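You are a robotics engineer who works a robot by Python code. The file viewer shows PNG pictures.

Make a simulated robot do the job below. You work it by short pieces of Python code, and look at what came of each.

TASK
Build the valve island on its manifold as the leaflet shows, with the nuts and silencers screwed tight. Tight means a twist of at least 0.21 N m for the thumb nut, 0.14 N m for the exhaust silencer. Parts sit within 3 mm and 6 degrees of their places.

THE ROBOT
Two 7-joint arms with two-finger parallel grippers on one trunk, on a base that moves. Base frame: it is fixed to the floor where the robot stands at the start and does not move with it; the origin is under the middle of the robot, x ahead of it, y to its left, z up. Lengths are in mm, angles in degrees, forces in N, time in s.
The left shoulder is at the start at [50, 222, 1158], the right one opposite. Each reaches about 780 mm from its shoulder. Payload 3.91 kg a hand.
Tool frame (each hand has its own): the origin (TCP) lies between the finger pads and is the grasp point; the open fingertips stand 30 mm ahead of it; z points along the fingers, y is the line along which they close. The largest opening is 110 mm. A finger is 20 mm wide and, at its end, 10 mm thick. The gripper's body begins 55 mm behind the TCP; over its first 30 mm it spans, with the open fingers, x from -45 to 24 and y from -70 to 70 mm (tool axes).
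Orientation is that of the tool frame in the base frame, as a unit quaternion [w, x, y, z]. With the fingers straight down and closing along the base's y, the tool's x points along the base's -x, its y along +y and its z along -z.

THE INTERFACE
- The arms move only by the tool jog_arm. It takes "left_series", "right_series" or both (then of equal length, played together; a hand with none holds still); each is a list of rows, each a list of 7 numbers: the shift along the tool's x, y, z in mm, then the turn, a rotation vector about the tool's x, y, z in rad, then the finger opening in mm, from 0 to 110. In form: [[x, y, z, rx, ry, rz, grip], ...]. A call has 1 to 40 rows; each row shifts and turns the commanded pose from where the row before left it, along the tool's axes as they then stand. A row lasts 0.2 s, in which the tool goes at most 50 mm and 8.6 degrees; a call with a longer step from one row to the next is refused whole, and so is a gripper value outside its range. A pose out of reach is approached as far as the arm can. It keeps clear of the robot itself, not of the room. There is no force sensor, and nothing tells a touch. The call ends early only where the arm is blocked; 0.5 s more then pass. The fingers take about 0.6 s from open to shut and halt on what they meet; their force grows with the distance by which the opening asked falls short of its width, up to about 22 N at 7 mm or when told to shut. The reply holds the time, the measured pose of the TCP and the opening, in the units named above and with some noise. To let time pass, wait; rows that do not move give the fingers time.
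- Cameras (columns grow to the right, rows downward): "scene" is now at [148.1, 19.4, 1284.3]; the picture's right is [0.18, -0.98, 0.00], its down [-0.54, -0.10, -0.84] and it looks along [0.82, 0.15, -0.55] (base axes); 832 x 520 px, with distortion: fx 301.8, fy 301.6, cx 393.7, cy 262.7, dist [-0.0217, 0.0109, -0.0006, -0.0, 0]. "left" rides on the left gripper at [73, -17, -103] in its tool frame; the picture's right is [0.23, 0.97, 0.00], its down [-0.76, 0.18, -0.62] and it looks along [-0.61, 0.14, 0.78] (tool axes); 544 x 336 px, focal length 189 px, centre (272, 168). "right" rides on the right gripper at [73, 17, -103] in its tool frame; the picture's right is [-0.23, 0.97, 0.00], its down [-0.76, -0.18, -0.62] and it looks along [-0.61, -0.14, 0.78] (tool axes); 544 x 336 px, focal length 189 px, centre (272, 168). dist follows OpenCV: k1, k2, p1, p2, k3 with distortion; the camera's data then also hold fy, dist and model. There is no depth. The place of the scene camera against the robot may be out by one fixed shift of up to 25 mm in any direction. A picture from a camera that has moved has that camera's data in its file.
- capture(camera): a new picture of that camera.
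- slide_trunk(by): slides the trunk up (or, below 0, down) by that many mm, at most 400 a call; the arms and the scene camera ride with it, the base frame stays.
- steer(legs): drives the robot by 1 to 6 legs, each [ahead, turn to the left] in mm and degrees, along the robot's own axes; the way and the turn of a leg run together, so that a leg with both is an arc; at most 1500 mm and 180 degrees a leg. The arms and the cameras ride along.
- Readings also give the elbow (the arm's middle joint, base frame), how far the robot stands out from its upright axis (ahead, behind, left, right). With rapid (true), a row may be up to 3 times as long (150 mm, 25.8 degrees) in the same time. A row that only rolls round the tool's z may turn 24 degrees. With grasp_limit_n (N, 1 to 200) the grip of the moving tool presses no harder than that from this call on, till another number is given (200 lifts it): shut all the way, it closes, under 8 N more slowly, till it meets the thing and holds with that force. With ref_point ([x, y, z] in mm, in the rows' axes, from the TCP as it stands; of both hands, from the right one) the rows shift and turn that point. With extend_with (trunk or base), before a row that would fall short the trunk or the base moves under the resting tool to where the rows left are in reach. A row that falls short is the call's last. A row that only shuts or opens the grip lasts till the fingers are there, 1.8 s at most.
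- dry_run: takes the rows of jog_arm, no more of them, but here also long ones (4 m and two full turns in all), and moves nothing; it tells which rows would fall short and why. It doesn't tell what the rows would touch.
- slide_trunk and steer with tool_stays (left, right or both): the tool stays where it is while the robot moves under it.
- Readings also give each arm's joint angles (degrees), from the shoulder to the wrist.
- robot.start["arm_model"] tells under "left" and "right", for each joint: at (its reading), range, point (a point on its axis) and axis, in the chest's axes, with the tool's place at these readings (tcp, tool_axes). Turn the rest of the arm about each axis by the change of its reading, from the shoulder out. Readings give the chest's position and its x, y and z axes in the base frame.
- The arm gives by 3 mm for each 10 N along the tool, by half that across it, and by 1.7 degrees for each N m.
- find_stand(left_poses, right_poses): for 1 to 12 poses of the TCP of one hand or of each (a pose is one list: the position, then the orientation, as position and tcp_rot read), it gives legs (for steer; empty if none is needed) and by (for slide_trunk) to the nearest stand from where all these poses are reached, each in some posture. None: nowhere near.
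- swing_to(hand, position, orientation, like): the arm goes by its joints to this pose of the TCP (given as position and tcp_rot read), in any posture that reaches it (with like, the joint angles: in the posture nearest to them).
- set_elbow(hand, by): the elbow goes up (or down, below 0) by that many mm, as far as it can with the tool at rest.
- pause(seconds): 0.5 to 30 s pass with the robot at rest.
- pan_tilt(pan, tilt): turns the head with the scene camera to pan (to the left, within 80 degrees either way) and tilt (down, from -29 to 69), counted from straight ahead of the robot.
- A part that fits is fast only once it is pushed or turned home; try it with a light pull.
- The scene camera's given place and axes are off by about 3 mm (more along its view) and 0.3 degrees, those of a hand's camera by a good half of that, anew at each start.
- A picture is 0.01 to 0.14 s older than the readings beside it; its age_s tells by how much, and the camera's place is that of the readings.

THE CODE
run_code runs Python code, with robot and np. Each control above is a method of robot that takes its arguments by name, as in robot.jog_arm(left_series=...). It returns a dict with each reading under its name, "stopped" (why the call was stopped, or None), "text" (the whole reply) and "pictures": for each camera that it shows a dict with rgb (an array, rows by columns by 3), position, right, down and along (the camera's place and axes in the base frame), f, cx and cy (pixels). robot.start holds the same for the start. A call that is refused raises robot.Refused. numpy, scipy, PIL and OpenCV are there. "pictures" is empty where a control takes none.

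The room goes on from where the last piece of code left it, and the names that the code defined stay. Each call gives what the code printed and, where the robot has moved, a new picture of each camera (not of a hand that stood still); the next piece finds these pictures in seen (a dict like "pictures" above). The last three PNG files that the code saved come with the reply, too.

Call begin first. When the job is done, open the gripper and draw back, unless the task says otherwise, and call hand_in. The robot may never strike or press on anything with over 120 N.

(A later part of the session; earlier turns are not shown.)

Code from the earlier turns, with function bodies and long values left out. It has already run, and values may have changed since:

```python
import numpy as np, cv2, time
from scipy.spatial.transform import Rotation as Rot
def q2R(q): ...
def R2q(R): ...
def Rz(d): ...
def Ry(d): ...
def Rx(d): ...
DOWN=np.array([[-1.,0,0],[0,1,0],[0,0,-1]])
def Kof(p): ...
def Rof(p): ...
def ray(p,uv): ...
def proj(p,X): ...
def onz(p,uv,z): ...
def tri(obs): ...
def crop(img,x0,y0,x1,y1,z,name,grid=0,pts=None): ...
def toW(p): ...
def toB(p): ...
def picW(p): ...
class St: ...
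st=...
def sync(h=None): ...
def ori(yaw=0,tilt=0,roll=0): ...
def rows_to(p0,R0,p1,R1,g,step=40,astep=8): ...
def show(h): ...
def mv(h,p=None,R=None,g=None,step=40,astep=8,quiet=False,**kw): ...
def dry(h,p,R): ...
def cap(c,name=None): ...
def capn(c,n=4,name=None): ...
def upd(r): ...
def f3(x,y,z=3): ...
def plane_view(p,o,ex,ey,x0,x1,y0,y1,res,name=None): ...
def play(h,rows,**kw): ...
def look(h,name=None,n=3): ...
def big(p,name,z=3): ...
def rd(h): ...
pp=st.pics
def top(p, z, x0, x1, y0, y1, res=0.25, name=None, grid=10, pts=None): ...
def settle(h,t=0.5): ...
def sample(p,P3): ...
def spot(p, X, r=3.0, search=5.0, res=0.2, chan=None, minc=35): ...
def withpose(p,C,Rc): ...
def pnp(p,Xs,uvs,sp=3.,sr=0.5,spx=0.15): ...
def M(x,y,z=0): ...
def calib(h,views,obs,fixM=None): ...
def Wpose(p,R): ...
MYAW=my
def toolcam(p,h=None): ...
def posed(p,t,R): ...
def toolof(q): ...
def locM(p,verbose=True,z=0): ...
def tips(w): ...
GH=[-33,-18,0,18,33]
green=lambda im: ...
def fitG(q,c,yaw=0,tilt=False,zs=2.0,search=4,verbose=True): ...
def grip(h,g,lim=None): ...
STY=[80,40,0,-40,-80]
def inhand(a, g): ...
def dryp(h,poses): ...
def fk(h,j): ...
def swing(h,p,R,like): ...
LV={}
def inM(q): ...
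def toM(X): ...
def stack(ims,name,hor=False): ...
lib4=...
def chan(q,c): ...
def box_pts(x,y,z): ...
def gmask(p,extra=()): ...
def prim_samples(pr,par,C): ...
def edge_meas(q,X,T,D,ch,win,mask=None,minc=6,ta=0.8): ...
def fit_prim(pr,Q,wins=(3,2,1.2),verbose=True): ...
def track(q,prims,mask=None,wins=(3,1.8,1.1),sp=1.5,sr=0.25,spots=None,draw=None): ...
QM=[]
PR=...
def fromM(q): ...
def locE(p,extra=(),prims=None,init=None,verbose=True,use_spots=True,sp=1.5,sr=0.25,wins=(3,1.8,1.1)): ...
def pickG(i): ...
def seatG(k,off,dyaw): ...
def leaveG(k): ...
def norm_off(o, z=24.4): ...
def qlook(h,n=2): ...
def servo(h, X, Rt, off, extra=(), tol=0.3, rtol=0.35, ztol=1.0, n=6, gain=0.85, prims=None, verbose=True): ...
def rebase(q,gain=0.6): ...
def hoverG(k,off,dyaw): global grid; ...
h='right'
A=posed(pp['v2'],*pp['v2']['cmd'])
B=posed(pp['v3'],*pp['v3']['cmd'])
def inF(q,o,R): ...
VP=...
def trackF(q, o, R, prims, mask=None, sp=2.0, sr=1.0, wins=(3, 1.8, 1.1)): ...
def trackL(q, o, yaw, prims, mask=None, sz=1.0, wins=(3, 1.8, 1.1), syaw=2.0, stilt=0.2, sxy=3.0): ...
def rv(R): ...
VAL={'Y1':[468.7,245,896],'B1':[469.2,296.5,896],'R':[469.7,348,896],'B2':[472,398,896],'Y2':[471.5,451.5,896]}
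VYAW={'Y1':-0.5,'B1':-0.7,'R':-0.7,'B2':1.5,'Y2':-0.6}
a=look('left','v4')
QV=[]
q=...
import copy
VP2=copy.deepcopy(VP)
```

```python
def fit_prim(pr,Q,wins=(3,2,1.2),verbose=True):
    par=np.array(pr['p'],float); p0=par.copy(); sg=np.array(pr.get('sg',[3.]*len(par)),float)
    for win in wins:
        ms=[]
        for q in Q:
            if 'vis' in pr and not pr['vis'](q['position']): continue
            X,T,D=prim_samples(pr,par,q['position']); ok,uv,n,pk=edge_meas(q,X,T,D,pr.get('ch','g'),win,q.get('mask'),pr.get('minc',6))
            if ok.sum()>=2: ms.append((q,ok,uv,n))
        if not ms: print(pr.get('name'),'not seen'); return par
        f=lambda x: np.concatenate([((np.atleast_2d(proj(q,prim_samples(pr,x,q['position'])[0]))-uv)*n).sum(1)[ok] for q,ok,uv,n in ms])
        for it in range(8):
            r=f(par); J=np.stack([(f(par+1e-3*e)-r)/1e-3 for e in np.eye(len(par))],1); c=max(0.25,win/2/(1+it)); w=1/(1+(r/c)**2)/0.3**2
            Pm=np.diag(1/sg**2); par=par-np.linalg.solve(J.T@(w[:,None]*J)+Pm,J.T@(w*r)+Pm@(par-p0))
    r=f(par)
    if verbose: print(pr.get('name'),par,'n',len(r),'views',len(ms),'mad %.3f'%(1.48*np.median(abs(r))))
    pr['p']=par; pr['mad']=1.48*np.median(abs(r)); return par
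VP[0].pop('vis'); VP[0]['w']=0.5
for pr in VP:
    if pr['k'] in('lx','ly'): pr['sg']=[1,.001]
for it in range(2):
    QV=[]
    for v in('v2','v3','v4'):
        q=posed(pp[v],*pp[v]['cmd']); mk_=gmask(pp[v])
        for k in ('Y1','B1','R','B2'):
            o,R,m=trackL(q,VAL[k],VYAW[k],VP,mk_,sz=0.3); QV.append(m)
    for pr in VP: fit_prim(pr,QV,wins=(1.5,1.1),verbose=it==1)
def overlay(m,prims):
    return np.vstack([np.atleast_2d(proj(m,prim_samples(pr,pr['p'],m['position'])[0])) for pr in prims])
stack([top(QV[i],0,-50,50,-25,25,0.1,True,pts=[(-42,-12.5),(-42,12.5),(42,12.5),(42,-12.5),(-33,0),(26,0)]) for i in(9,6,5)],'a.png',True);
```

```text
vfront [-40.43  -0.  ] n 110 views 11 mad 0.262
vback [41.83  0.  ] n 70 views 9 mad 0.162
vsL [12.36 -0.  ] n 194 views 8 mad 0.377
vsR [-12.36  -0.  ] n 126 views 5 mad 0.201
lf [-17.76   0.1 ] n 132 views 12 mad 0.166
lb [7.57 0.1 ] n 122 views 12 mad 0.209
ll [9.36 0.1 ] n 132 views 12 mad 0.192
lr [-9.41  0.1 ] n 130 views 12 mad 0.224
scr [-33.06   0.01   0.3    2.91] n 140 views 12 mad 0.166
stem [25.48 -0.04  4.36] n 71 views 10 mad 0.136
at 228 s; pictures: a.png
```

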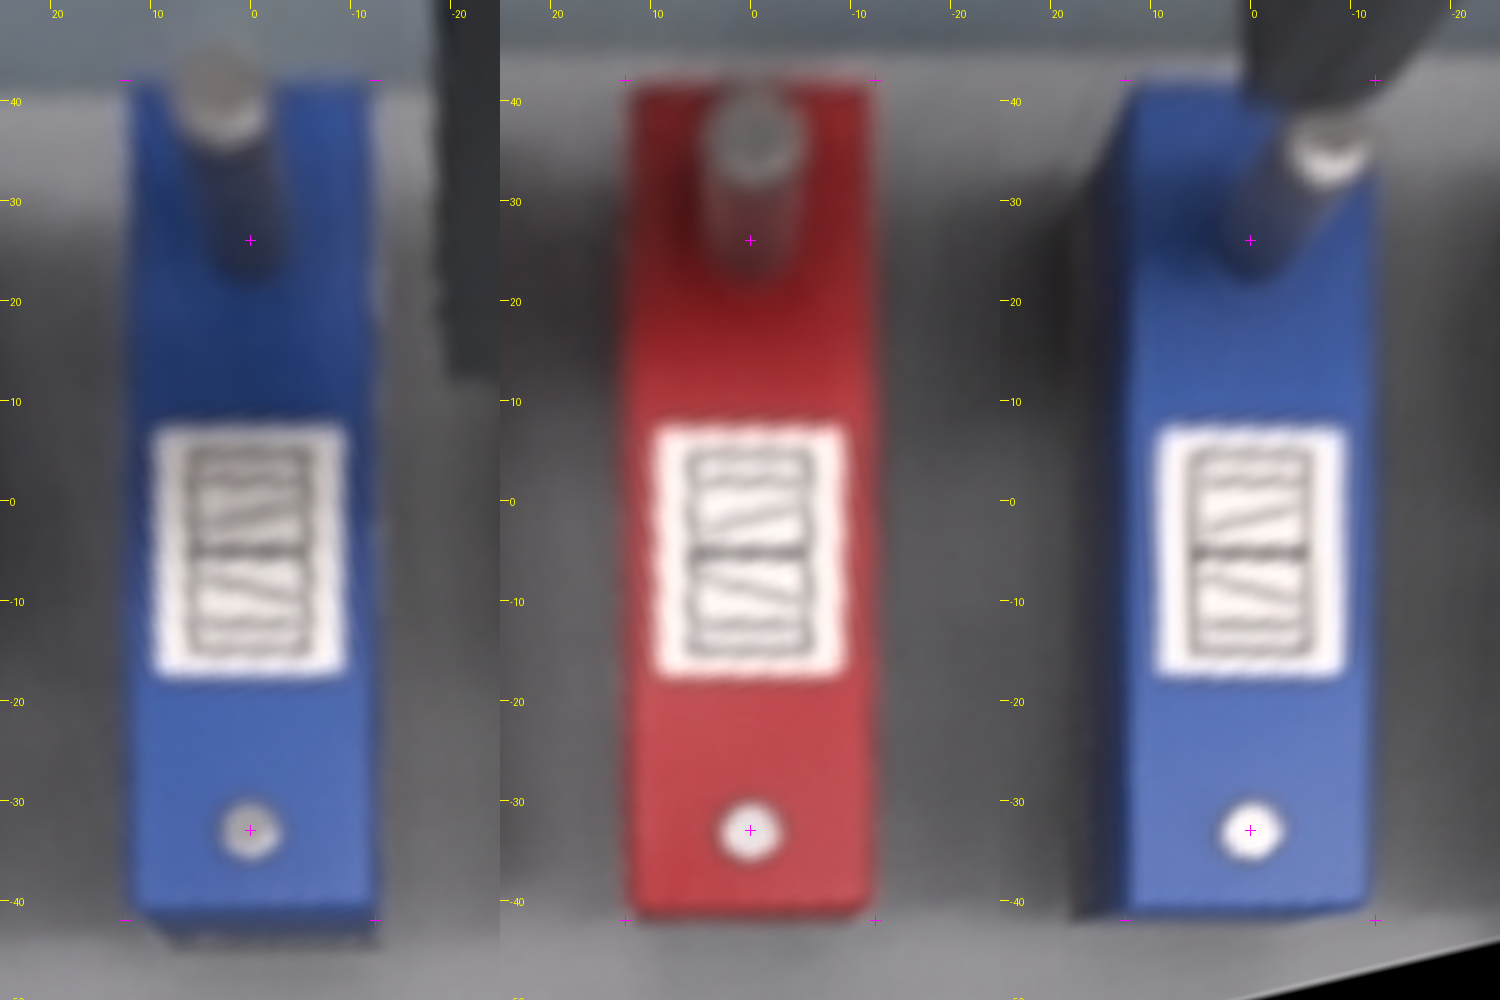

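```python
mv('left',[469,296.5,975],ori(90),quiet=True); mv('left',[467,296.5,965],ori(180)); settle('left'); a=look('left','v5')
q=posed(a,*a['cmd']); ims=[]
VPs=[p for p in VP if p['name'] in('lf','lb','ll','lr','scr','vsL','vsR')]
Q2=[]
for k in('B1','R','Y1'):
    o,R,m=trackL(q,VAL[k],VYAW[k],VPs,gmask(a),sz=0.3); print(k,o,rv(R),m['n'],m['rms']); Q2.append(m)
    ims.append(top(m,0,-50,50,-25,25,0.1,True,pts=[(-42,-12.5),(-42,12.5),(42,12.5),(42,-12.5),(-33,0),(26,0)]))
fit_prim(dict(name='frontsil',k='ly',p=[-42,0],a=-11,b=11,s=1,d=2,sg=[1,.001],ch='sat'),Q2)
fit_prim(dict(name='backtop',k='ly',p=[41,0],a=-9,b=9,s=-1,d=2,sg=[1,.001],minc=2),Q2)
stack(ims,'a.png',True);
```

```text
left pos [467.26 298.74 964.8 ] err [ 0.26  2.24 -0.2 ] rerr [ 0.13  0.1  -0.09] w 37.5 j [ 92.6  55.9 -95.4  94.5 -88.9  86.7  38.3] t 233.3
v5 cam-meas [  73.74  -15.32 -103.69] cam-cmd [  74.28  -17.25 -103.4 ]
B1 [470.23 295.88 896.21] [-0.03  0.03 -0.37] 83 0.15374754877568908
R [470.32 347.41 895.88] [-0.02 -0.04 -0.59] 69 0.10340831697403904
Y1 [469.51 244.37 895.91] [ 0.05 -0.   -0.61] 44 0.23736210659110238
frontsil [-40.27  -0.  ] n 15 views 2 mad 0.123
backtop [41.9 -0. ] n 30 views 3 mad 0.286
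at 234 s; pictures: scene, left, a.png
```

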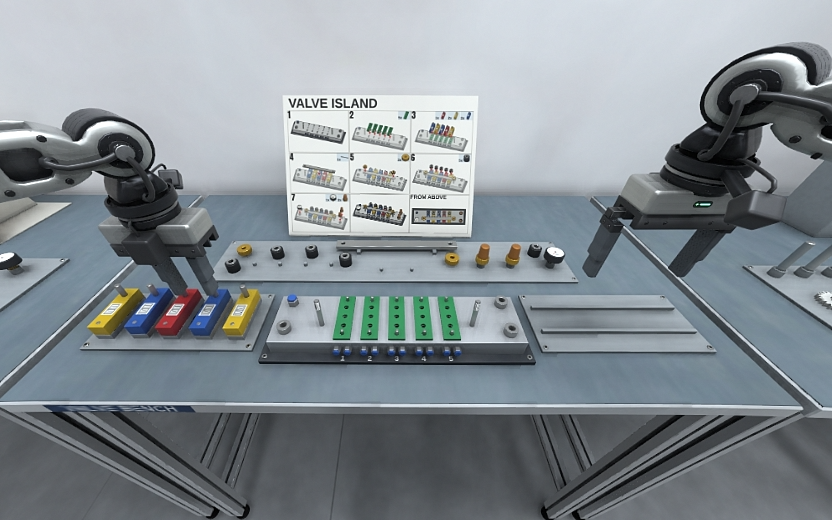

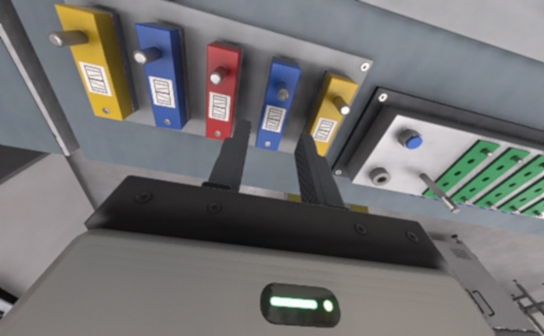

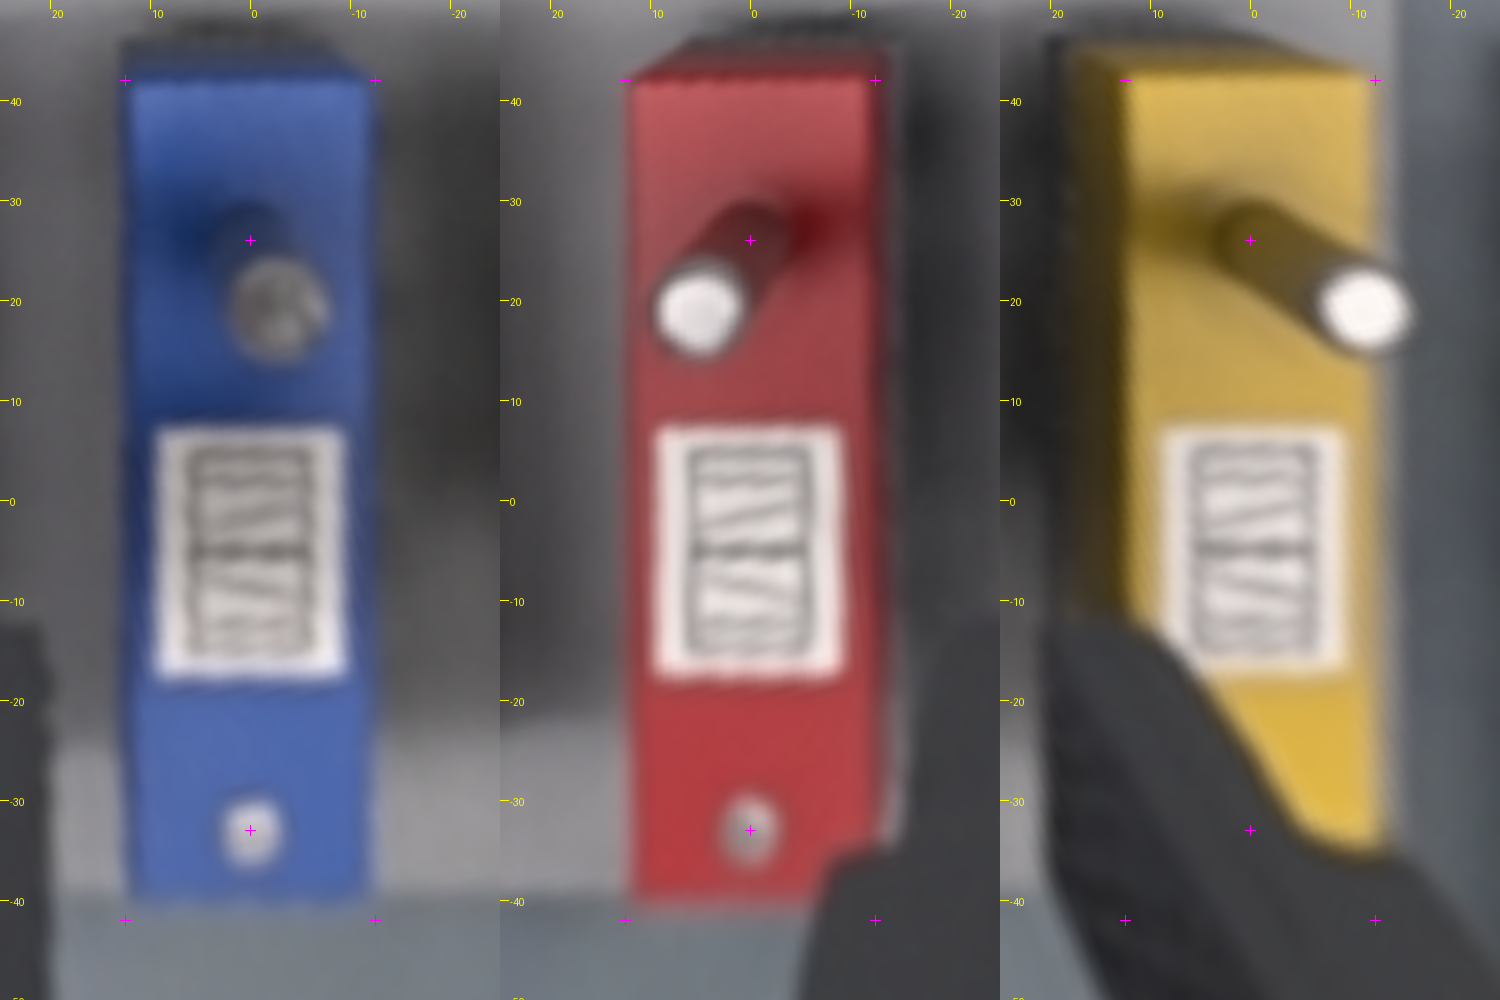

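```python
for pr in VP:
    if pr['k'] in('ly','circ','cyl'): pr['p']=np.array(pr['p'],float); pr['p'][0]-=0.8
    if pr['k']=='lx': pr['a']-=0.8; pr['b']-=0.8
for k in VAL: VAL[k]=np.array(VAL[k],float)+[0.8,0,0]
mv('left',[469,296.5,975],ori(90),quiet=True); mv('left',[472,296.5,970],ori(0),quiet=True)
def pickV(k):
    h='left'; o=VAL[k]; yaw=VYAW[k]
    mv(h,[o[0]+1.5,o[1],st.cmd[h][0][2]],ori(yaw),g=38,step=35,quiet=True)
    for z in(955,930):
        mv(h,[o[0]+1.5,o[1],z],ori(yaw),step=15,quiet=True); settle(h); a=qlook(h,3)
        o,R,m=trackL(posed(a,*a['cmd']),o,yaw,VP,gmask(a),sz=0.7,wins=(4,2,1.1)); yaw=rv(R)[2]; print(k,z,o,rv(R),m['n'],'%.2f'%m['rms'])
        assert m['n']>50 and m['rms']<0.45 and abs(o[2]-896)<2
    mv(h,[o[0]+1.5,o[1],o[2]+16],ori(yaw),step=8,quiet=True); settle(h)
    grip(h,0,200); settle(h); assert 21<st.w[h]<26
    a=qlook(h,3); o1,R1,m=trackL(posed(a,*a['cmd']),o,yaw,VP,gmask(a),sz=0.7); c,Rc=a['cmd']; print('gripped',Rc.T@(o1-c),rv(R1@Rz(-yaw)),m['n'],'%.2f'%m['rms'])
    mv(h,c+[0,0,15],step=5,quiet=True); mv(h,c+[0,0,45],step=15,quiet=True); settle(h)
    return holdV(Rc.T@(o1-c),Rc.T@R1)
def holdV(off,Rv,verbose=True,stilt=0.5):
    a=qlook('left',3); o,R,m=trackL(toolcam(a),off,Rv,VP,gmask(a),sz=0.5,stilt=stilt,syaw=1.,sxy=1.5)
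    if verbose: print('in hand',o,rv(DOWN@R),m['n'],'%.2f'%m['rms'],'sd',m['sd'])
    return o,R,m
voff,vR,m=pickV('B1')
crop(m,210,50,330,210,6,'a.png',20,overlay(m,VP))
```

```text
B1 955 [470.04 296.23 896.16] [ 0.    0.12 -0.63] 108 0.17
B1 930 [470.1  295.99 895.62] [-0.01  0.18 -0.59] 109 0.19
 grip left 0 -> 24.4
gripped [ 1.5  -0.13 16.04] [-0.08 -0.    0.02] 58 0.18
in hand [ 1.48 -0.2  16.13] [-0.54  0.22 -0.2 ] 58 0.15 sd [0.16 0.08 0.28 0.44 0.36 0.13]
at 247 s; pictures: scene, left, a.png
```

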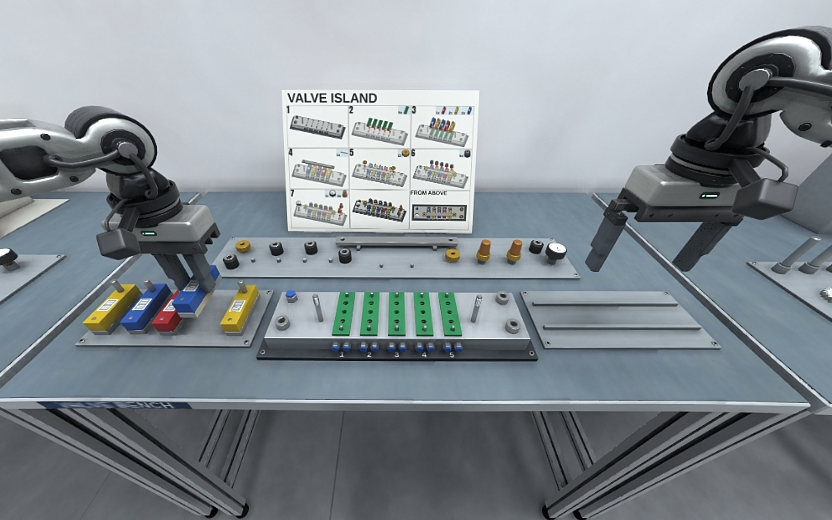

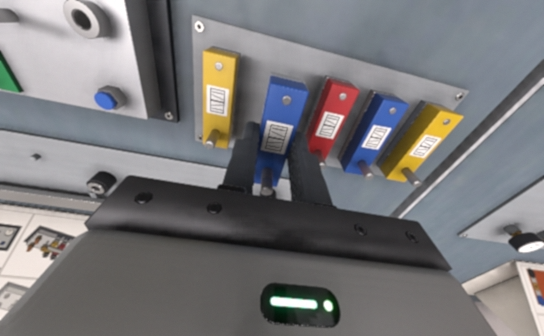

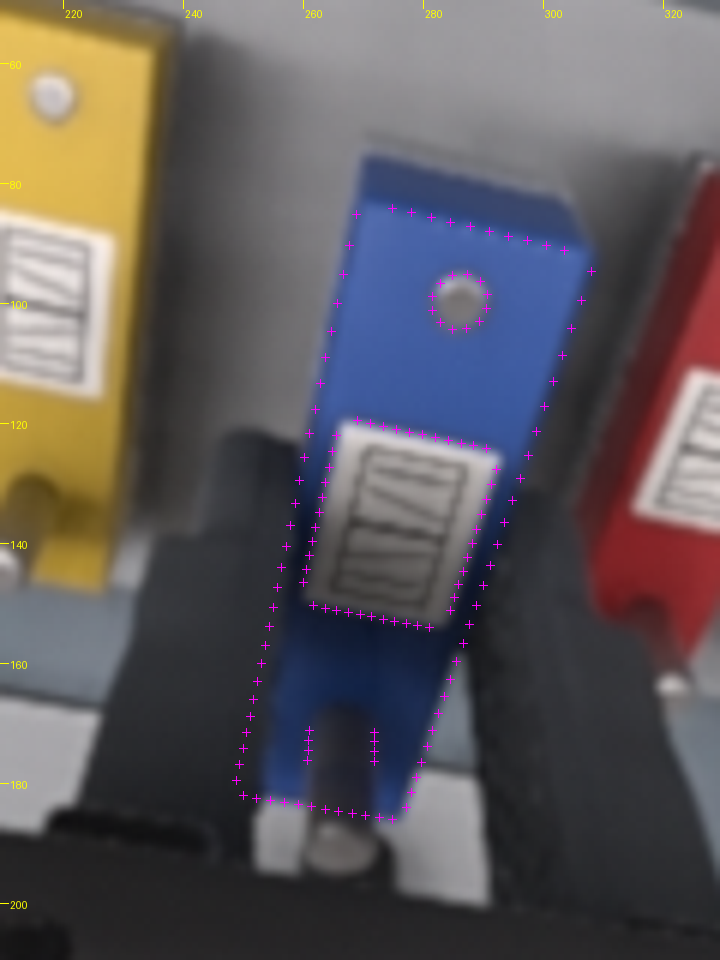

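```python
OCC=[]
def locE(p,extra=(),prims=None,init=None,verbose=True,sp=1.5,sr=0.25,wins=(3,1.8,1.1)):
    t0,R0=init if init is not None else ((p['tcp']+p['cmd'][0])/2,p['R'])
    m=inM(posed(p,t0,R0)); m['_ch']={}; mask=gmask(p,extra).astype(np.uint8); mo=np.zeros_like(mask)
    for b in OCC:
        if ((b-m['position'])@m['along']).min()>15: cv2.fillConvexPoly(mo,cv2.convexHull(np.round(proj(m,b)).astype(np.int32)),1)
    mask=(mask|cv2.dilate(mo,np.ones((5,5),np.uint8)))>0
    m=track(m,prims or PR,mask,sp=sp,sr=sr,wins=wins); m['mask']=mask; q=fromM(m); q['T']=toolof(q); q['M']=m
    if verbose: print('locE n',m['n'],'mad %.2f'%m['rms'],'sd',m['sd'][:3],'true',q['T'][0],'-cmd',q['T'][0]-p['cmd'][0],rv(q['T'][1]@p['cmd'][1].T))
    return q
VBOX=[box_pts((-42,45),(-13,13),(15,47))]
def hoverV(k,voff,dyaw=0):
    h='left'; T=M(0,STY[k]); Rt=ori(MYAW-dyaw)
    mv(h,st.cmd[h][0]*[1,1,0]+[0,0,1015],step=25,quiet=True)
    mv(h,[T[0]+1.5,T[1],1015],Rt,step=35,quiet=True)
    for dz,gain in((58,.8),(52,.5),(47,.4),(43,.4)):
        mv(h,T+[0,0,dz]-Rt@voff,Rt,step=15 if dz>55 else 3,quiet=True); settle(h)
        a=qlook(h); q=locE(a,VBOX); rebase(q,gain)
    t,R=q['T']; print('holes-pins',[t+R@(voff+[-s,0,30])-M(s,STY[k]) for s in(-33,33)])
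    return q
voff=np.array([1.5,-0.15,16.05])
q=hoverV(0,voff)
m=q['M']; crop(m,60,0,500,220,3.3,'a.png',20,m['res'][2])
```

```text
locE n 220 mad 0.15 sd [0.17 0.28 0.17] true [451.34  71.9  970.68] -cmd [-0.39 -0.5   0.69] [-0.15  0.12 -0.13]
locE n 201 mad 0.20 sd [0.16 0.22 0.14] true [452.3   70.9  965.08] -cmd [ 0.57 -1.5   1.08] [0.34 0.28 0.02]
locE n 193 mad 0.12 sd [0.15 0.37 0.2 ] true [452.11  72.6  958.18] -cmd [ 0.38  0.21 -0.82] [-0.07  0.2  -0.09]
locE n 185 mad 0.11 sd [0.14 0.35 0.19] true [452.18  72.45 955.02] -cmd [0.45 0.05 0.02] [-0.06  0.18 -0.09]
holes-pins [array([ 0.3 ,  0.06, 13.13]), array([ 0.3 , -0.04, 12.92])]
at 255 s; pictures: scene, left, a.png
```

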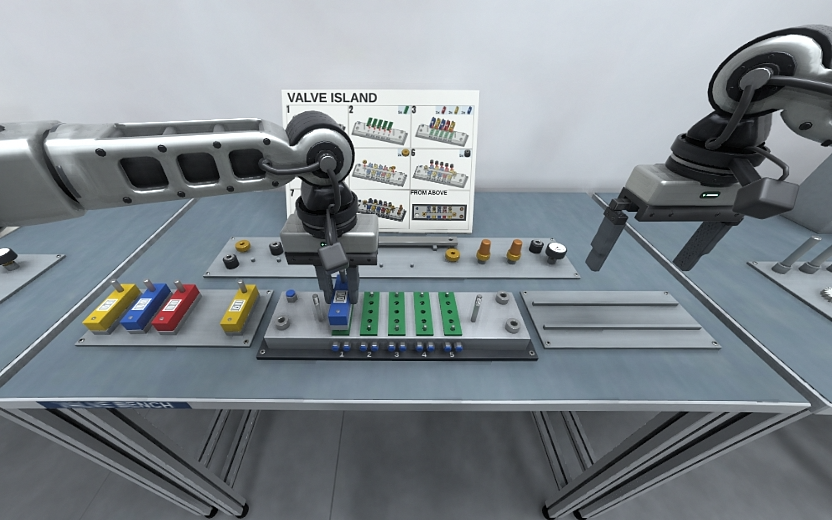

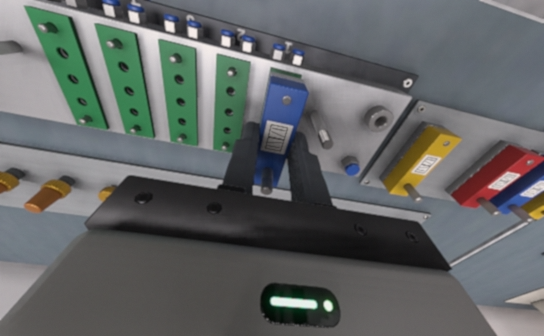

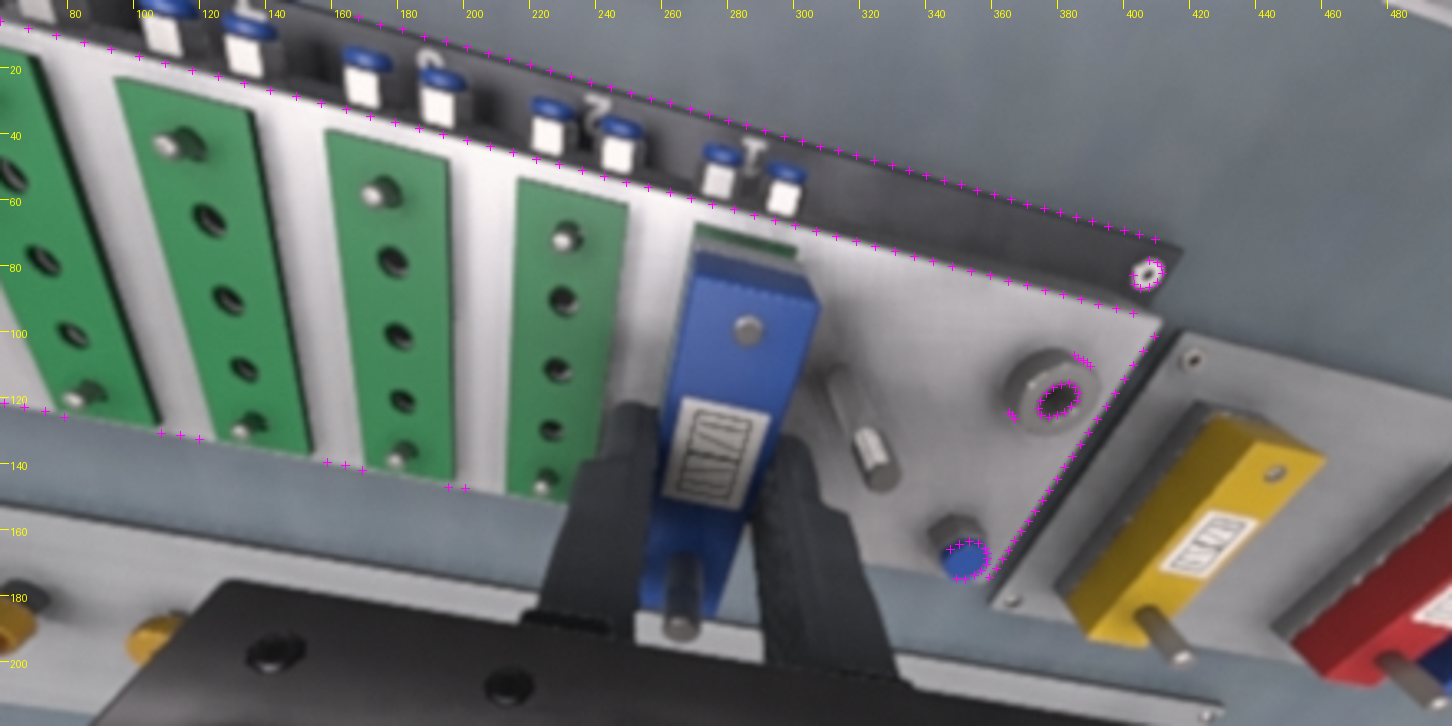

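```python
def gasket_prims(k):
    y=STY[k]; o=[]
    for s in(-1,1):
        ye=y+s*12.5
        o.append(dict(name='gk%d'%k,k='lx',p=[ye,3],a=-38,b=38,s=-s,d=4,ch='green',mad=0.2,vis=lambda C,ye=ye,s=s:(C[1]-ye)*s<0))
    o.append(dict(name='gk%d'%k,k='ly',p=[42,3],a=y-9,b=y+9,s=-1,d=3,ch='green',mad=0.25,vis=lambda C:C[0]<42))
    return o
def blob(q,X,rad=7.,ch='blue'):
    uv=proj(q,X); d=(np.array(X)-q['position'])@q['along']; r=rad*q['f']/d
    if d<30 or uv[0]<r+1 or uv[1]<r*.7+1 or uv[0]>542-r or uv[1]>334-r: return None
    im=chan(q,ch); x0,y0=int(uv[0]-r-1),max(0,int(uv[1]-r-1)); sub=im[y0:int(uv[1]+r+2),x0:int(uv[0]+r+2)]
    yy,xx=np.mgrid[y0:y0+sub.shape[0],x0:x0+sub.shape[1]]
    if q.get('mask') is not None and q['mask'][yy,xx].any(): return None
    inn=np.hypot(xx-uv[0],yy-uv[1])<r; pk=sub[inn].max()
    if pk<45: return None
    w=np.clip((sub-0.45*pk)/(0.25*pk),0,1)*inn
    return np.array([(w*xx).sum(),(w*yy).sum()])/w.sum()
FIT=[]
for y in STY:
    for s in(8,-8):
        X=np.array([-55.,y+s,-13.])
        for it in range(3):
            o=[(q,blob(q,X)) for q in QM if q['position'][0]<-45 and abs(q['position'][1]-X[1])<130]; o=[a for a in o if a[1] is not None]
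            X,e=tri(o)
        print(X,len(o),e.mean().round(2)); FIT.append(X)
```

```text
[-54.68  87.93 -11.8 ] 7 0.41
[-54.8   71.15  -9.99] 7 0.25
[-54.63  47.82 -11.83] 9 0.13
[-54.66  31.66 -11.59] 10 0.18
[-54.64   7.77 -11.87] 10 0.19
[-54.63  -8.27 -11.97] 10 0.27
[-54.56 -32.15 -12.1 ] 11 0.26
[-54.61 -48.31 -11.78] 11 0.28
[-54.55 -72.12 -11.54] 9 0.21
[-54.48 -88.36 -11.86] 6 0.16
at 255 s; pictures: none, as the robot has not moved
```

```python
FIT=[np.array([-54.6,y+s-0.1,-11.8]) for y in STY for s in(8,-8)]
exec(lib4[lib4.index('def track('):].replace('Wt.append(np.array([8.,8.]))','Wt.append(np.array([2.5,0.8]))'))
FREE=[1,2,3,4]
def locE(p,extra=(),prims=None,init=None,verbose=True,sp=1.5,sr=0.25,wins=(3,1.8,1.1)):
    t0,R0=init if init is not None else ((p['tcp']+p['cmd'][0])/2,p['R'])
    m=inM(posed(p,t0,R0)); m['_ch']={}; mask=gmask(p,extra).astype(np.uint8); mo=np.zeros_like(mask)
    for b in OCC:
        if ((b-m['position'])@m['along']).min()>15: cv2.fillConvexPoly(mo,cv2.convexHull(np.round(proj(m,b)).astype(np.int32)),1)
    mask=(mask|cv2.dilate(mo,np.ones((5,5),np.uint8)))>0; m['mask']=mask
    prims=list(prims or PR)+[g for k in FREE for g in gasket_prims(k)]
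    m1=track(m,prims,mask,sp=sp,sr=sr,wins=wins[:2]); sp_=[]
    if m1['position'][0]<-50:
        for X in FIT:
            u=blob(m1,X) if abs(m1['position'][1]-X[1])<115 else None
            if u is not None and np.linalg.norm(u-proj(m1,X))<2: sp_.append((X,u))
    m=track(m,prims,mask,sp=sp,sr=sr,wins=wins,spots=sp_); q=fromM(m); q['T']=toolof(q); q['M']=m
    if verbose: print('locE n',m['n'],len(sp_),'mad %.2f'%m['rms'],'sd',m['sd'][:3],'true',q['T'][0],'-cmd',q['T'][0]-p['cmd'][0],rv(q['T'][1]@p['cmd'][1].T))
    return q
def resid(m):
    nm,r,_=m['res']; print({k:(int((nm==k).sum()),round(float(np.median(r[nm==k])),2)) for k in dict.fromkeys(nm.tolist())})
a=qlook('left'); q=locE(a,VBOX); resid(q['M'])
t,R=q['T']; print('holes-pins',[t+R@(voff+[-s,0,30])-M(s,STY[0]) for s in(-33,33)])
FREE=[]
for v in('d0','d8','d9','d10','d11','c0','c9','c10'):
    q1=locE(pp[v],verbose=False); t,R=q1['T']; t1,R1=LV[v]['T']; print(v,(t+R@[0,0,70])-(t1+R1@[0,0,70]),rv(R@R1.T))
FREE=[1,2,3,4]
```

```text
locE n 272 6 mad 0.23 sd [0.13 0.08 0.09] true [452.17  73.25 954.51] -cmd [ 0.26  0.84 -0.49] [-0.18  0.05 -0.11]
{'front': (52, 0.13), 'back': (21, -0.09), 'endL': (22, 0.09), 'baseF': (44, 0.1), 'cap': (11, -0.1), 'gaugeH': (14, -0.04), 'studR': (4, -0.13), 'bossG': (8, -0.25), 'scr-11': (10, 0.18), 'gk1': (4, -0.94), 'gk2': (18, -0.81), 'gk3': (26, -0.54), 'gk4': (26, 0.44), 'spot': (12, 0.06)}
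holes-pins [array([ 0.34,  0.78, 12.59]), array([ 0.34,  0.62, 12.45])]
d0 [0.06 0.25 0.03] [-0.1   0.06 -0.09]
d8 [-0.03  0.02  0.08] [-0.04  0.04 -0.01]
d9 [ 0.12  0.05 -0.56] [-0.26  0.02 -0.05]
d10 [0.07 0.11 0.04] [-0.04  0.16 -0.07]
d11 [ 0.14  0.36 -0.49] [-0.23  0.01 -0.08]
c0 [ 0.01  0.06 -0.06] [0.01 0.08 0.  ]
c9 [0.04 0.14 0.16] [0.02 0.15 0.01]
c10 [ 0.    0.12 -0.01] [-0.03  0.01  0.  ]
at 255 s; pictures: none, as the robot has not moved
```

```python
FREE=[]; q=locE(a,VBOX); resid(q['M'])
m=q['M']
top(m,3,-60,50,-60,130,0.13,'a.png',pts=[(s,y) for s in GH for y in STY]+[(x,y+d) for x in(-42,42) for y in STY for d in(-12.5,12.5)])
pins=[(s,y,10) for s in(-33,33) for y in STY]
crop(m,80,0,340,170,5.5,'b.png',20,np.r_[proj(m,pins),proj(m,FIT)])
```

```text
locE n 198 6 mad 0.16 sd [0.13 0.09 0.09] true [452.21  73.33 954.52] -cmd [ 0.3   0.92 -0.49] [-0.22  0.08 -0.11]
{'front': (52, 0.11), 'back': (21, -0.01), 'endL': (22, 0.06), 'baseF': (44, 0.1), 'cap': (11, -0.12), 'gaugeH': (14, -0.04), 'studR': (4, -0.13), 'bossG': (8, -0.23), 'scr-11': (10, 0.16), 'spot': (12, 0.03)}
at 255 s; pictures: a.png, b.png
```

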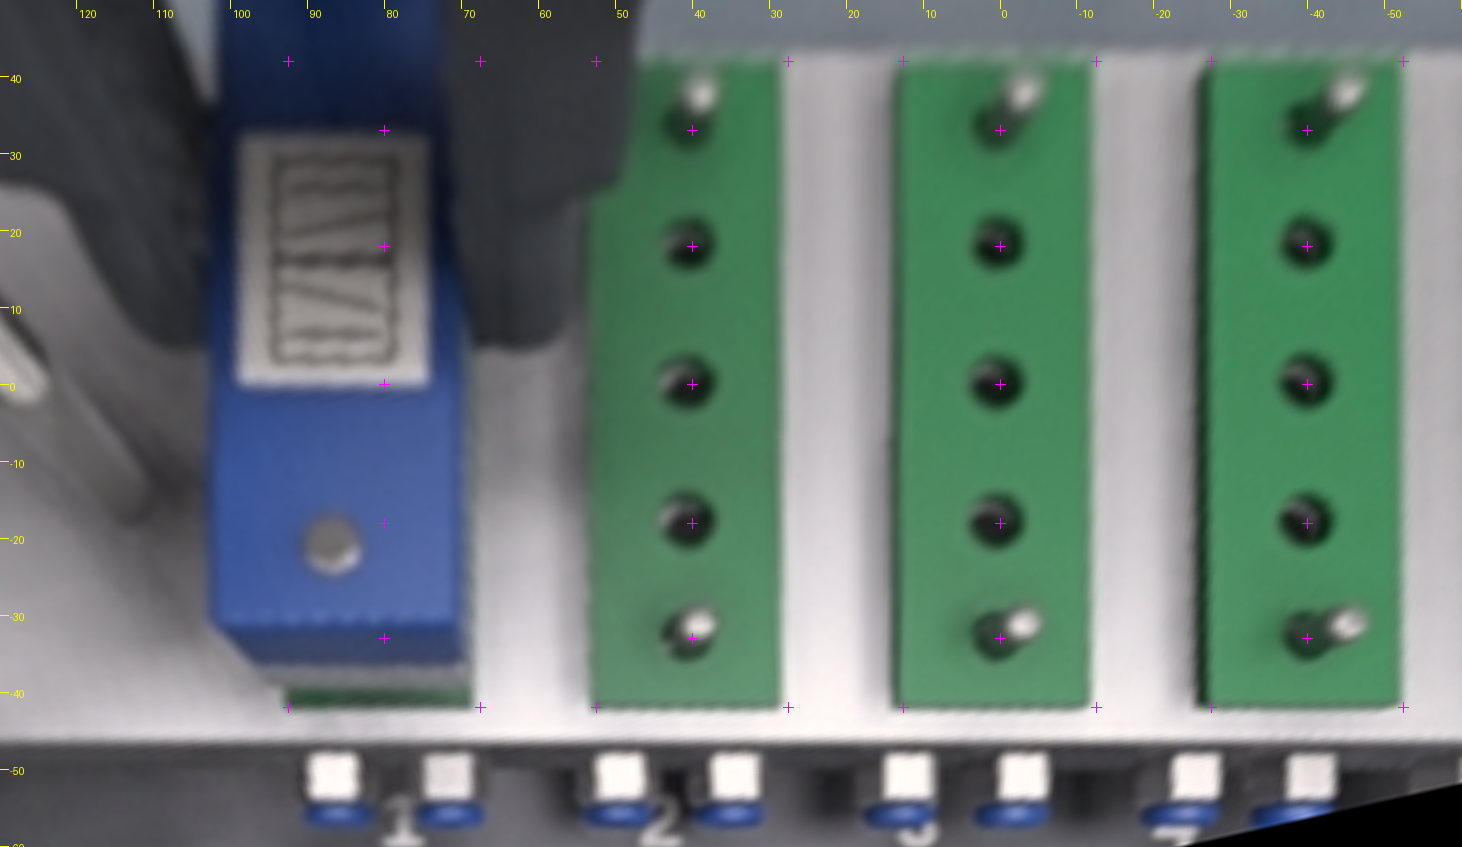

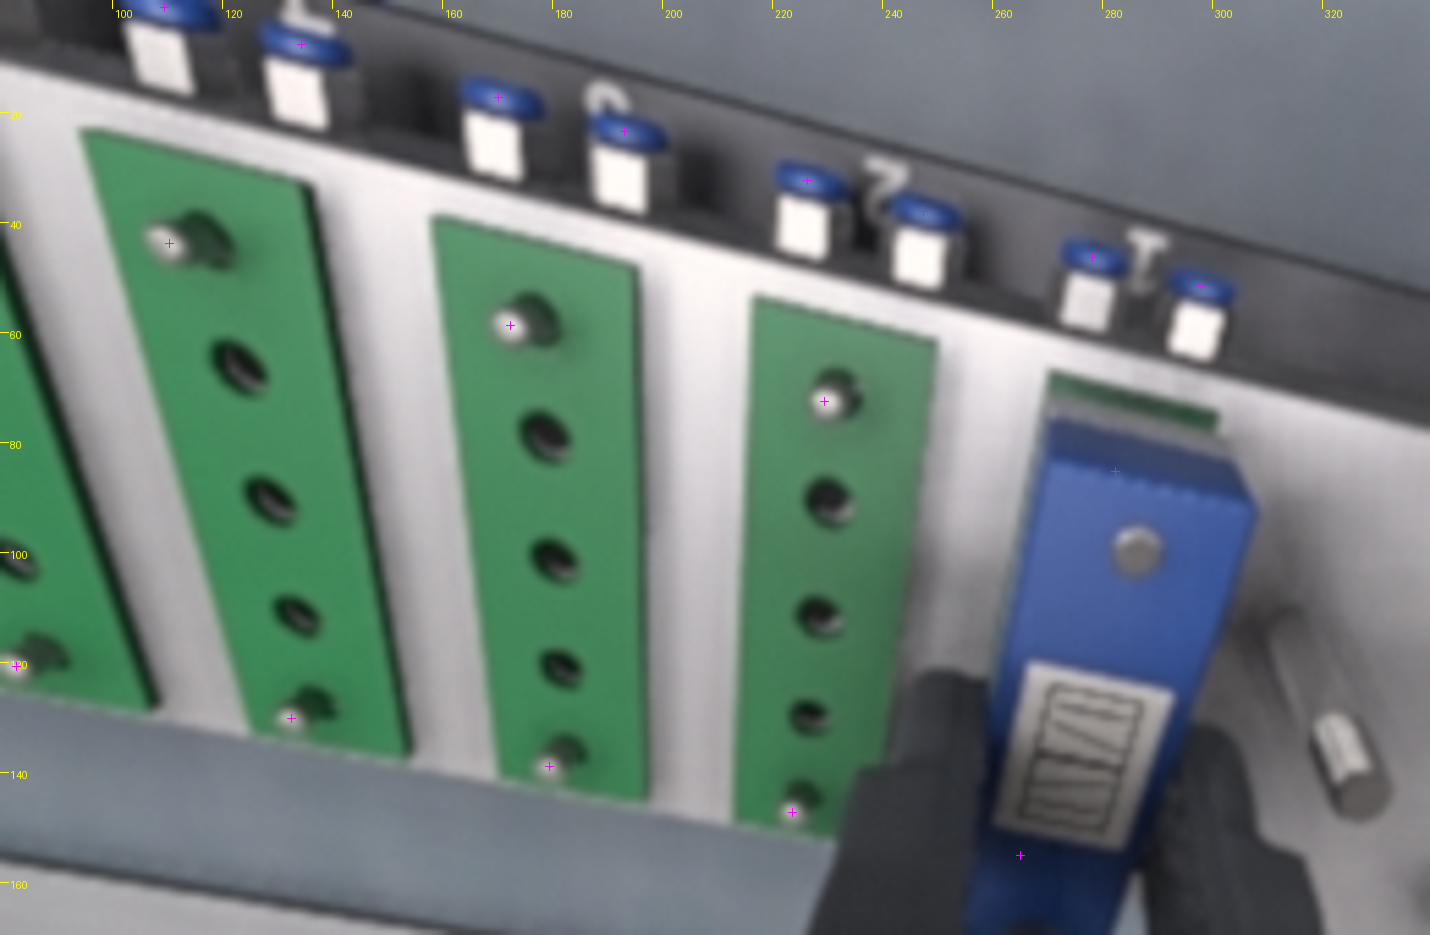

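```python
GOFF=[0.3,0.35,0.3,0.05,-0.2]
def gasket_prims(k):
    y=STY[k]+GOFF[k]; o=[]
    for s in(-1,1):
        ye=y+s*12.4
        o.append(dict(name='gk%d'%k,k='lx',p=[ye,3],a=-38,b=38,s=-s,d=4,ch='green',mad=0.15,vis=lambda C,ye=ye,s=s:(C[1]-ye)*s<0))
    return o
FREE=[1,2,3,4]
q=locE(a,VBOX); resid(q['M']); rebase(q,0.8)
def seatV(k,voff,dzs,dyaw=0):
    h='left'; T=M(0,STY[k]); Rt=ori(MYAW-dyaw)
    for dz in dzs:
        mv(h,T+[0,0,dz]-Rt@voff,Rt,step=1.5,quiet=True); settle(h)
        a=qlook(h); q=locE(a,VBOX,verbose=False); t,R=q['T']
        o,Rv,m=trackL(toolcam(a),voff,DOWN,VP,gmask(a),sz=0.7,stilt=1,syaw=1.,sxy=1.5)
        e=t-st.cmd[h][0]
        print(dz,'true-cmd',e,rv(R@Rt.T),'in hand',o,rv(DOWN@Rv),'valve',toM(t+R@o)-[0,STY[k],0])
        if e[2]>1.5: print('stalled'); break
    return q
q=seatV(0,voff,[42,39,36,34,33])
```

```text
locE n 277 6 mad 0.21 sd [0.13 0.09 0.11] true [452.13  72.93 954.94] -cmd [ 0.22  0.51 -0.06] [-0.04  0.04 -0.09]
{'front': (52, 0.08), 'back': (21, -0.07), 'endL': (22, 0.4), 'baseF': (44, 0.09), 'cap': (11, 0.04), 'gaugeH': (14, 0.06), 'studR': (4, -0.09), 'bossG': (8, -0.24), 'scr-11': (10, 0.19), 'gk1': (19, -0.43), 'gk2': (20, -0.13), 'gk3': (20, -0.06), 'gk4': (20, 0.57), 'spot': (12, 0.15)}
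42 true-cmd [-0.99  0.5  -0.55] [-0.02 -0.55 -0.1 ] in hand [ 1.43 -0.13 16.18] [-1.47  0.05 -0.09] valve [-0.77  0.51 41.3 ]
39 true-cmd [-0.42  0.2  -0.47] [-0.01 -0.4  -0.09] in hand [ 1.39 -0.12 16.26] [-1.49  0.03 -0.04] valve [-0.2   0.23 38.3 ]
36 true-cmd [-0.46  0.26  0.19] [-0.07 -0.42 -0.09] in hand [ 1.43 -0.19 16.21] [-1.76  0.2  -0.18] valve [-0.27  0.2  36.02]
34 true-cmd [-0.45  0.14  0.85] [-0.03 -0.33 -0.07] in hand [ 1.44 -0.2  16.15] [-1.51  0.02 -0.27] valve [-0.3   0.09 34.75]
33 true-cmd [-0.48  0.2   1.76] [-0.03 -0.3  -0.09] in hand [ 1.45 -0.24 16.15] [-1.49  0.24 -0.3 ] valve [-0.34  0.11 34.65]
stalled
at 261 s; pictures: scene, left
```

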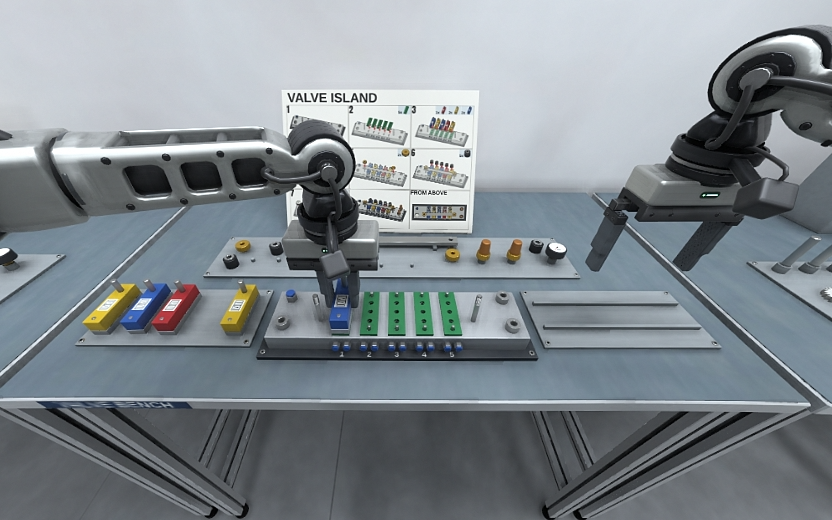

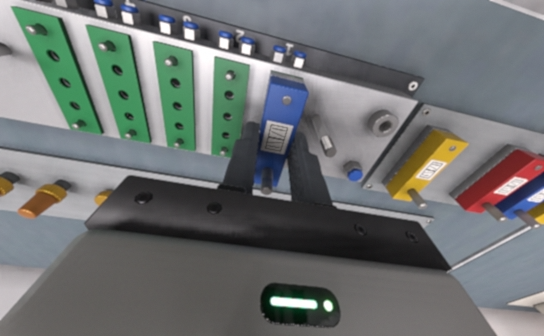

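```python
def seatV(k,voff,dzs,dyaw=0,lim=1.5):
    h='left'; T=M(0,STY[k]); Rt=ori(MYAW-dyaw)
    for dz in dzs:
        mv(h,T+[0,0,dz]-Rt@voff,Rt,step=1.5,quiet=True); settle(h)
        a=qlook(h); q=locE(a,VBOX,verbose=False); t,R=q['T']
        o,Rv,m=trackL(toolcam(a),voff,DOWN,VP,gmask(a),sz=0.7,stilt=1,syaw=1.,sxy=1.5)
        e=t-st.cmd[h][0]
        print(dz,'true-cmd',e,rv(R@Rt.T),'in hand',o,rv(DOWN@Rv),'valve',toM(t+R@o)-[0,STY[k],0])
        if e[2]>lim: print('stalled'); break
    return q
q=seatV(0,voff,[31.5,30],lim=6)
S=capn('scene',4); crop(S,300,270,400,360,10,'a.png',20)
q=seatV(0,voff,[34.5],lim=6)
```

```text
31.5 true-cmd [-0.35  0.1   3.1 ] [-0.05 -0.24 -0.09] in hand [ 1.35 -0.23 16.21] [-1.45  0.15 -0.36] valve [-0.13  0.   34.43]
30 true-cmd [-0.25  0.15  4.54] [-0.1  -0.2  -0.11] in hand [ 1.31 -0.15 16.22] [-1.43  0.09 -0.28] valve [-0.01  0.12 34.36]
34.5 true-cmd [-0.64  0.1   0.07] [-0.06 -0.45 -0.1 ] in hand [ 1.32 -0.11 16.28] [-1.59  0.24 -0.23] valve [-0.34  0.12 34.33]
at 264 s; pictures: scene, a.png
```

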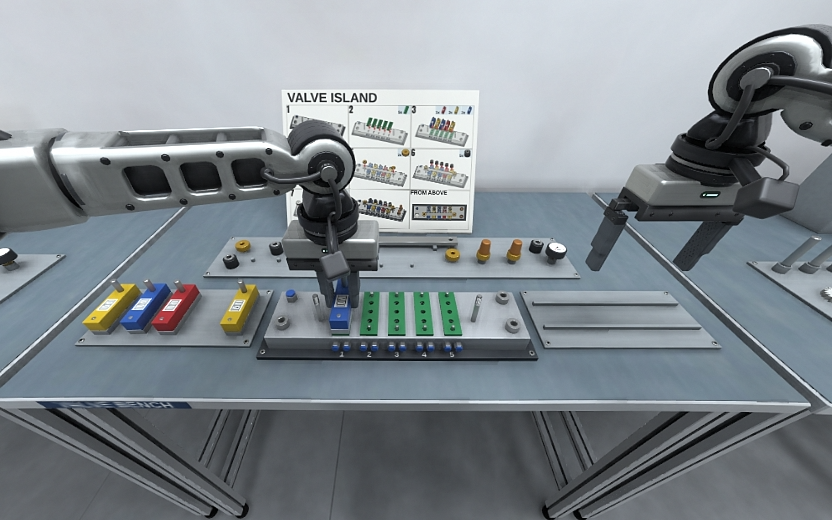

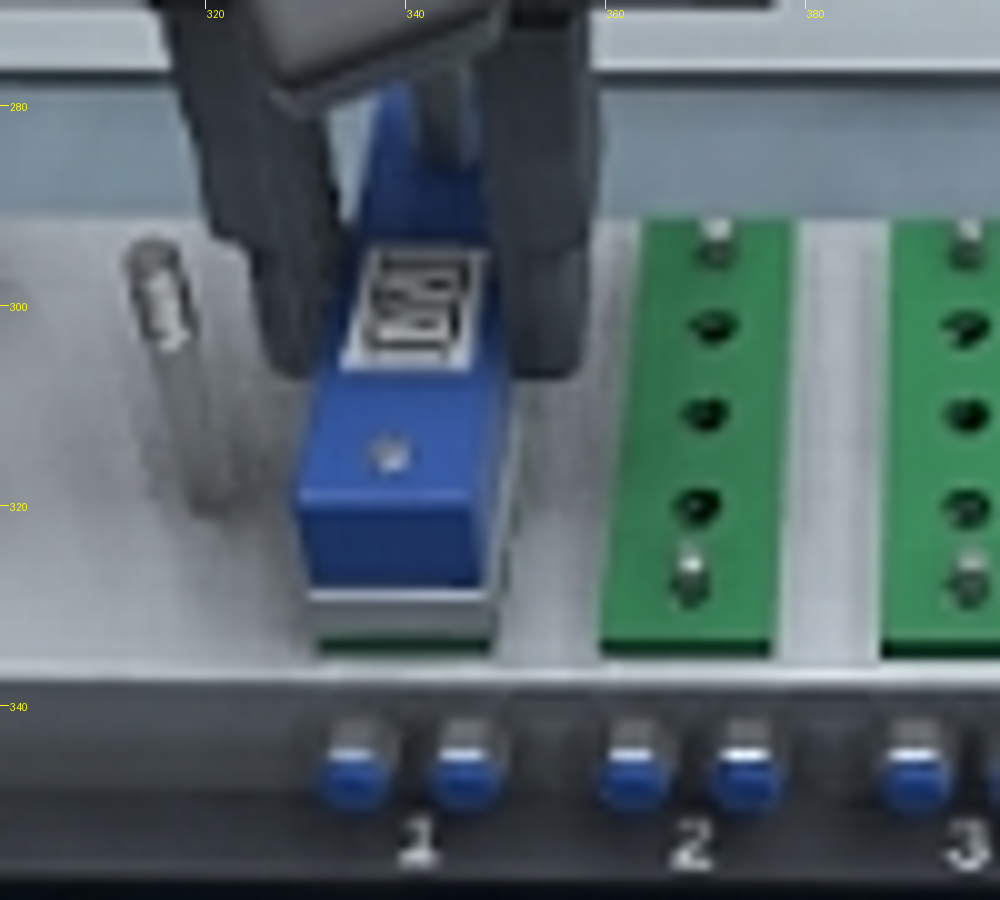

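```python
def leaveV(k):
    h='left'; grip(h,29.5); settle(h)
    mv(h,st.cmd[h][0]+[0,0,25],step=8,quiet=True); settle(h)
    OCC.append(box_pts((-42,42),(STY[k]-13,STY[k]+13),(0,35)))
    if k in FREE: FREE.remove(k)
    a=qlook(h); q=locE(a,verbose=False); m=q['M']
    o,R,mm=trackL(m,[0,STY[k],34.4],0,VP,gmask(a),sz=1,stilt=0.5); print('placed',k+1,o-[0,STY[k],0],rv(R),mm['n'],'%.2f'%mm['rms'])
    mv(h,st.cmd[h][0]*[1,1,0]+[0,0,1015],step=20,quiet=True)
leaveV(0)
voff,vR,m=pickV('Y1')
crop(m,210,50,330,210,5,'a.png',20,overlay(m,VP))
```

```text
grip left 29.5 -> 29.4
placed 1 [-0.4  -0.35 34.93] [-0.26  0.45 -0.25] 105 0.18
Traceback (most recent call last):
  File "code59", line 11, in <module>
    voff,vR,m=pickV('Y1')
              ~~~~~^^^^^^
  File "code52", line 12, in pickV
    o,R,m=trackL(posed(a,*a['cmd']),o,yaw,VP,gmask(a),sz=0.7,wins=(4,2,1.1)); yaw=rv(R)[2]; print(k,z,o,rv(R),m['n'],'%.2f'%m['rms'])
          ~~~~~~^^^^^^^^^^^^^^^^^^^^^^^^^^^^^^^^^^^^^^^^^^^^^^^^^^^^^^^^^^^^
  File "code49", line 32, in trackL
    XX=np.vstack(XX);UV=np.vstack(UV);N=np.vstack(N);Wt=np.concatenate(Wt)
ValueError: need at least one array to concatenate
at 271 s; pictures: scene, left
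```

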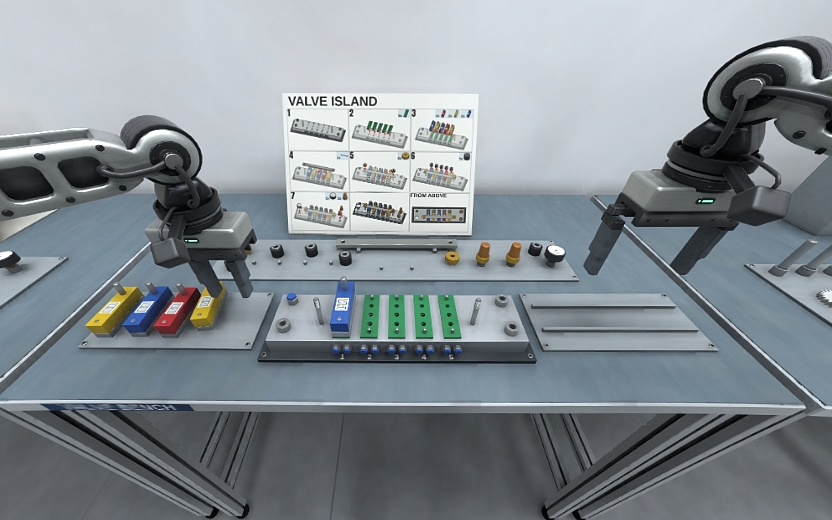

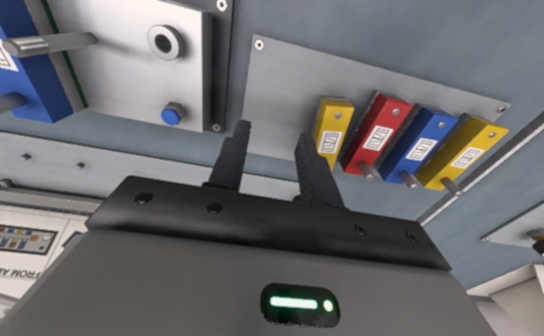

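```python
show('left'); print(st.last['text'])
a=look('left','v6'); A=posed(a,*a['cmd'])
top(A,896,400,540,200,480,0.19,'a.png',pts=[v for v in VAL.values()])
S=capn('scene',4); crop(S,60,225,400,375,4.5,'b.png',20); crop(S,390,225,730,375,4.5,'c.png',20)
```

```text
left pos [468.49 245.98 955.1 ] err [-2.51  0.98  0.1 ] rerr [ 0.04 -0.47 -0.17] w 37.7 j [  88.7   49.8  -91.5   95.8  -91.4   87.4 -134.7] t 270.9
t: 270.9
left_position: [616.1, 336.2, 955.1]
left_tcp_rot: [0.004, -0.142, 0.99, 0.001]
left_grip_width: 37.7
left_joint angles: [88.7, 49.8, -91.5, 95.8, -91.4, 87.4, -134.7]
left_elbow: [353.5, 460.8, 1157.2]
right_position: [765.6, -218.3, 1019.4]
right_tcp_rot: [0.001, -0.147, 0.989, -0.002]
right_grip_width: 109.5
right_joint angles: [85.6, 61.7, -75.4, 96.8, -91.0, 100.9, -145.1]
right_elbow: [573.9, -428.5, 1156.1]
trunk travel left (down, up): [-404.0, 78.0]
robot x, y, heading: [240.5, -35.6, 17.3]
stands out: [520.0, 293.0, 500.0, 541.0]
chest position: [236.1, -35.5, 1162.9]
chest axes: [[0.9559, 0.2937, 0.0], [-0.2937, 0.9559, 0.0], [0.0, 0.0, 1.0]]
head pan, tilt: [0.1, 39.9]
v6 cam-meas [  70.14  -17.78 -103.29] cam-cmd [  73.56  -16.7  -102.8 ]
at 271 s; pictures: a.png, b.png, c.png
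```

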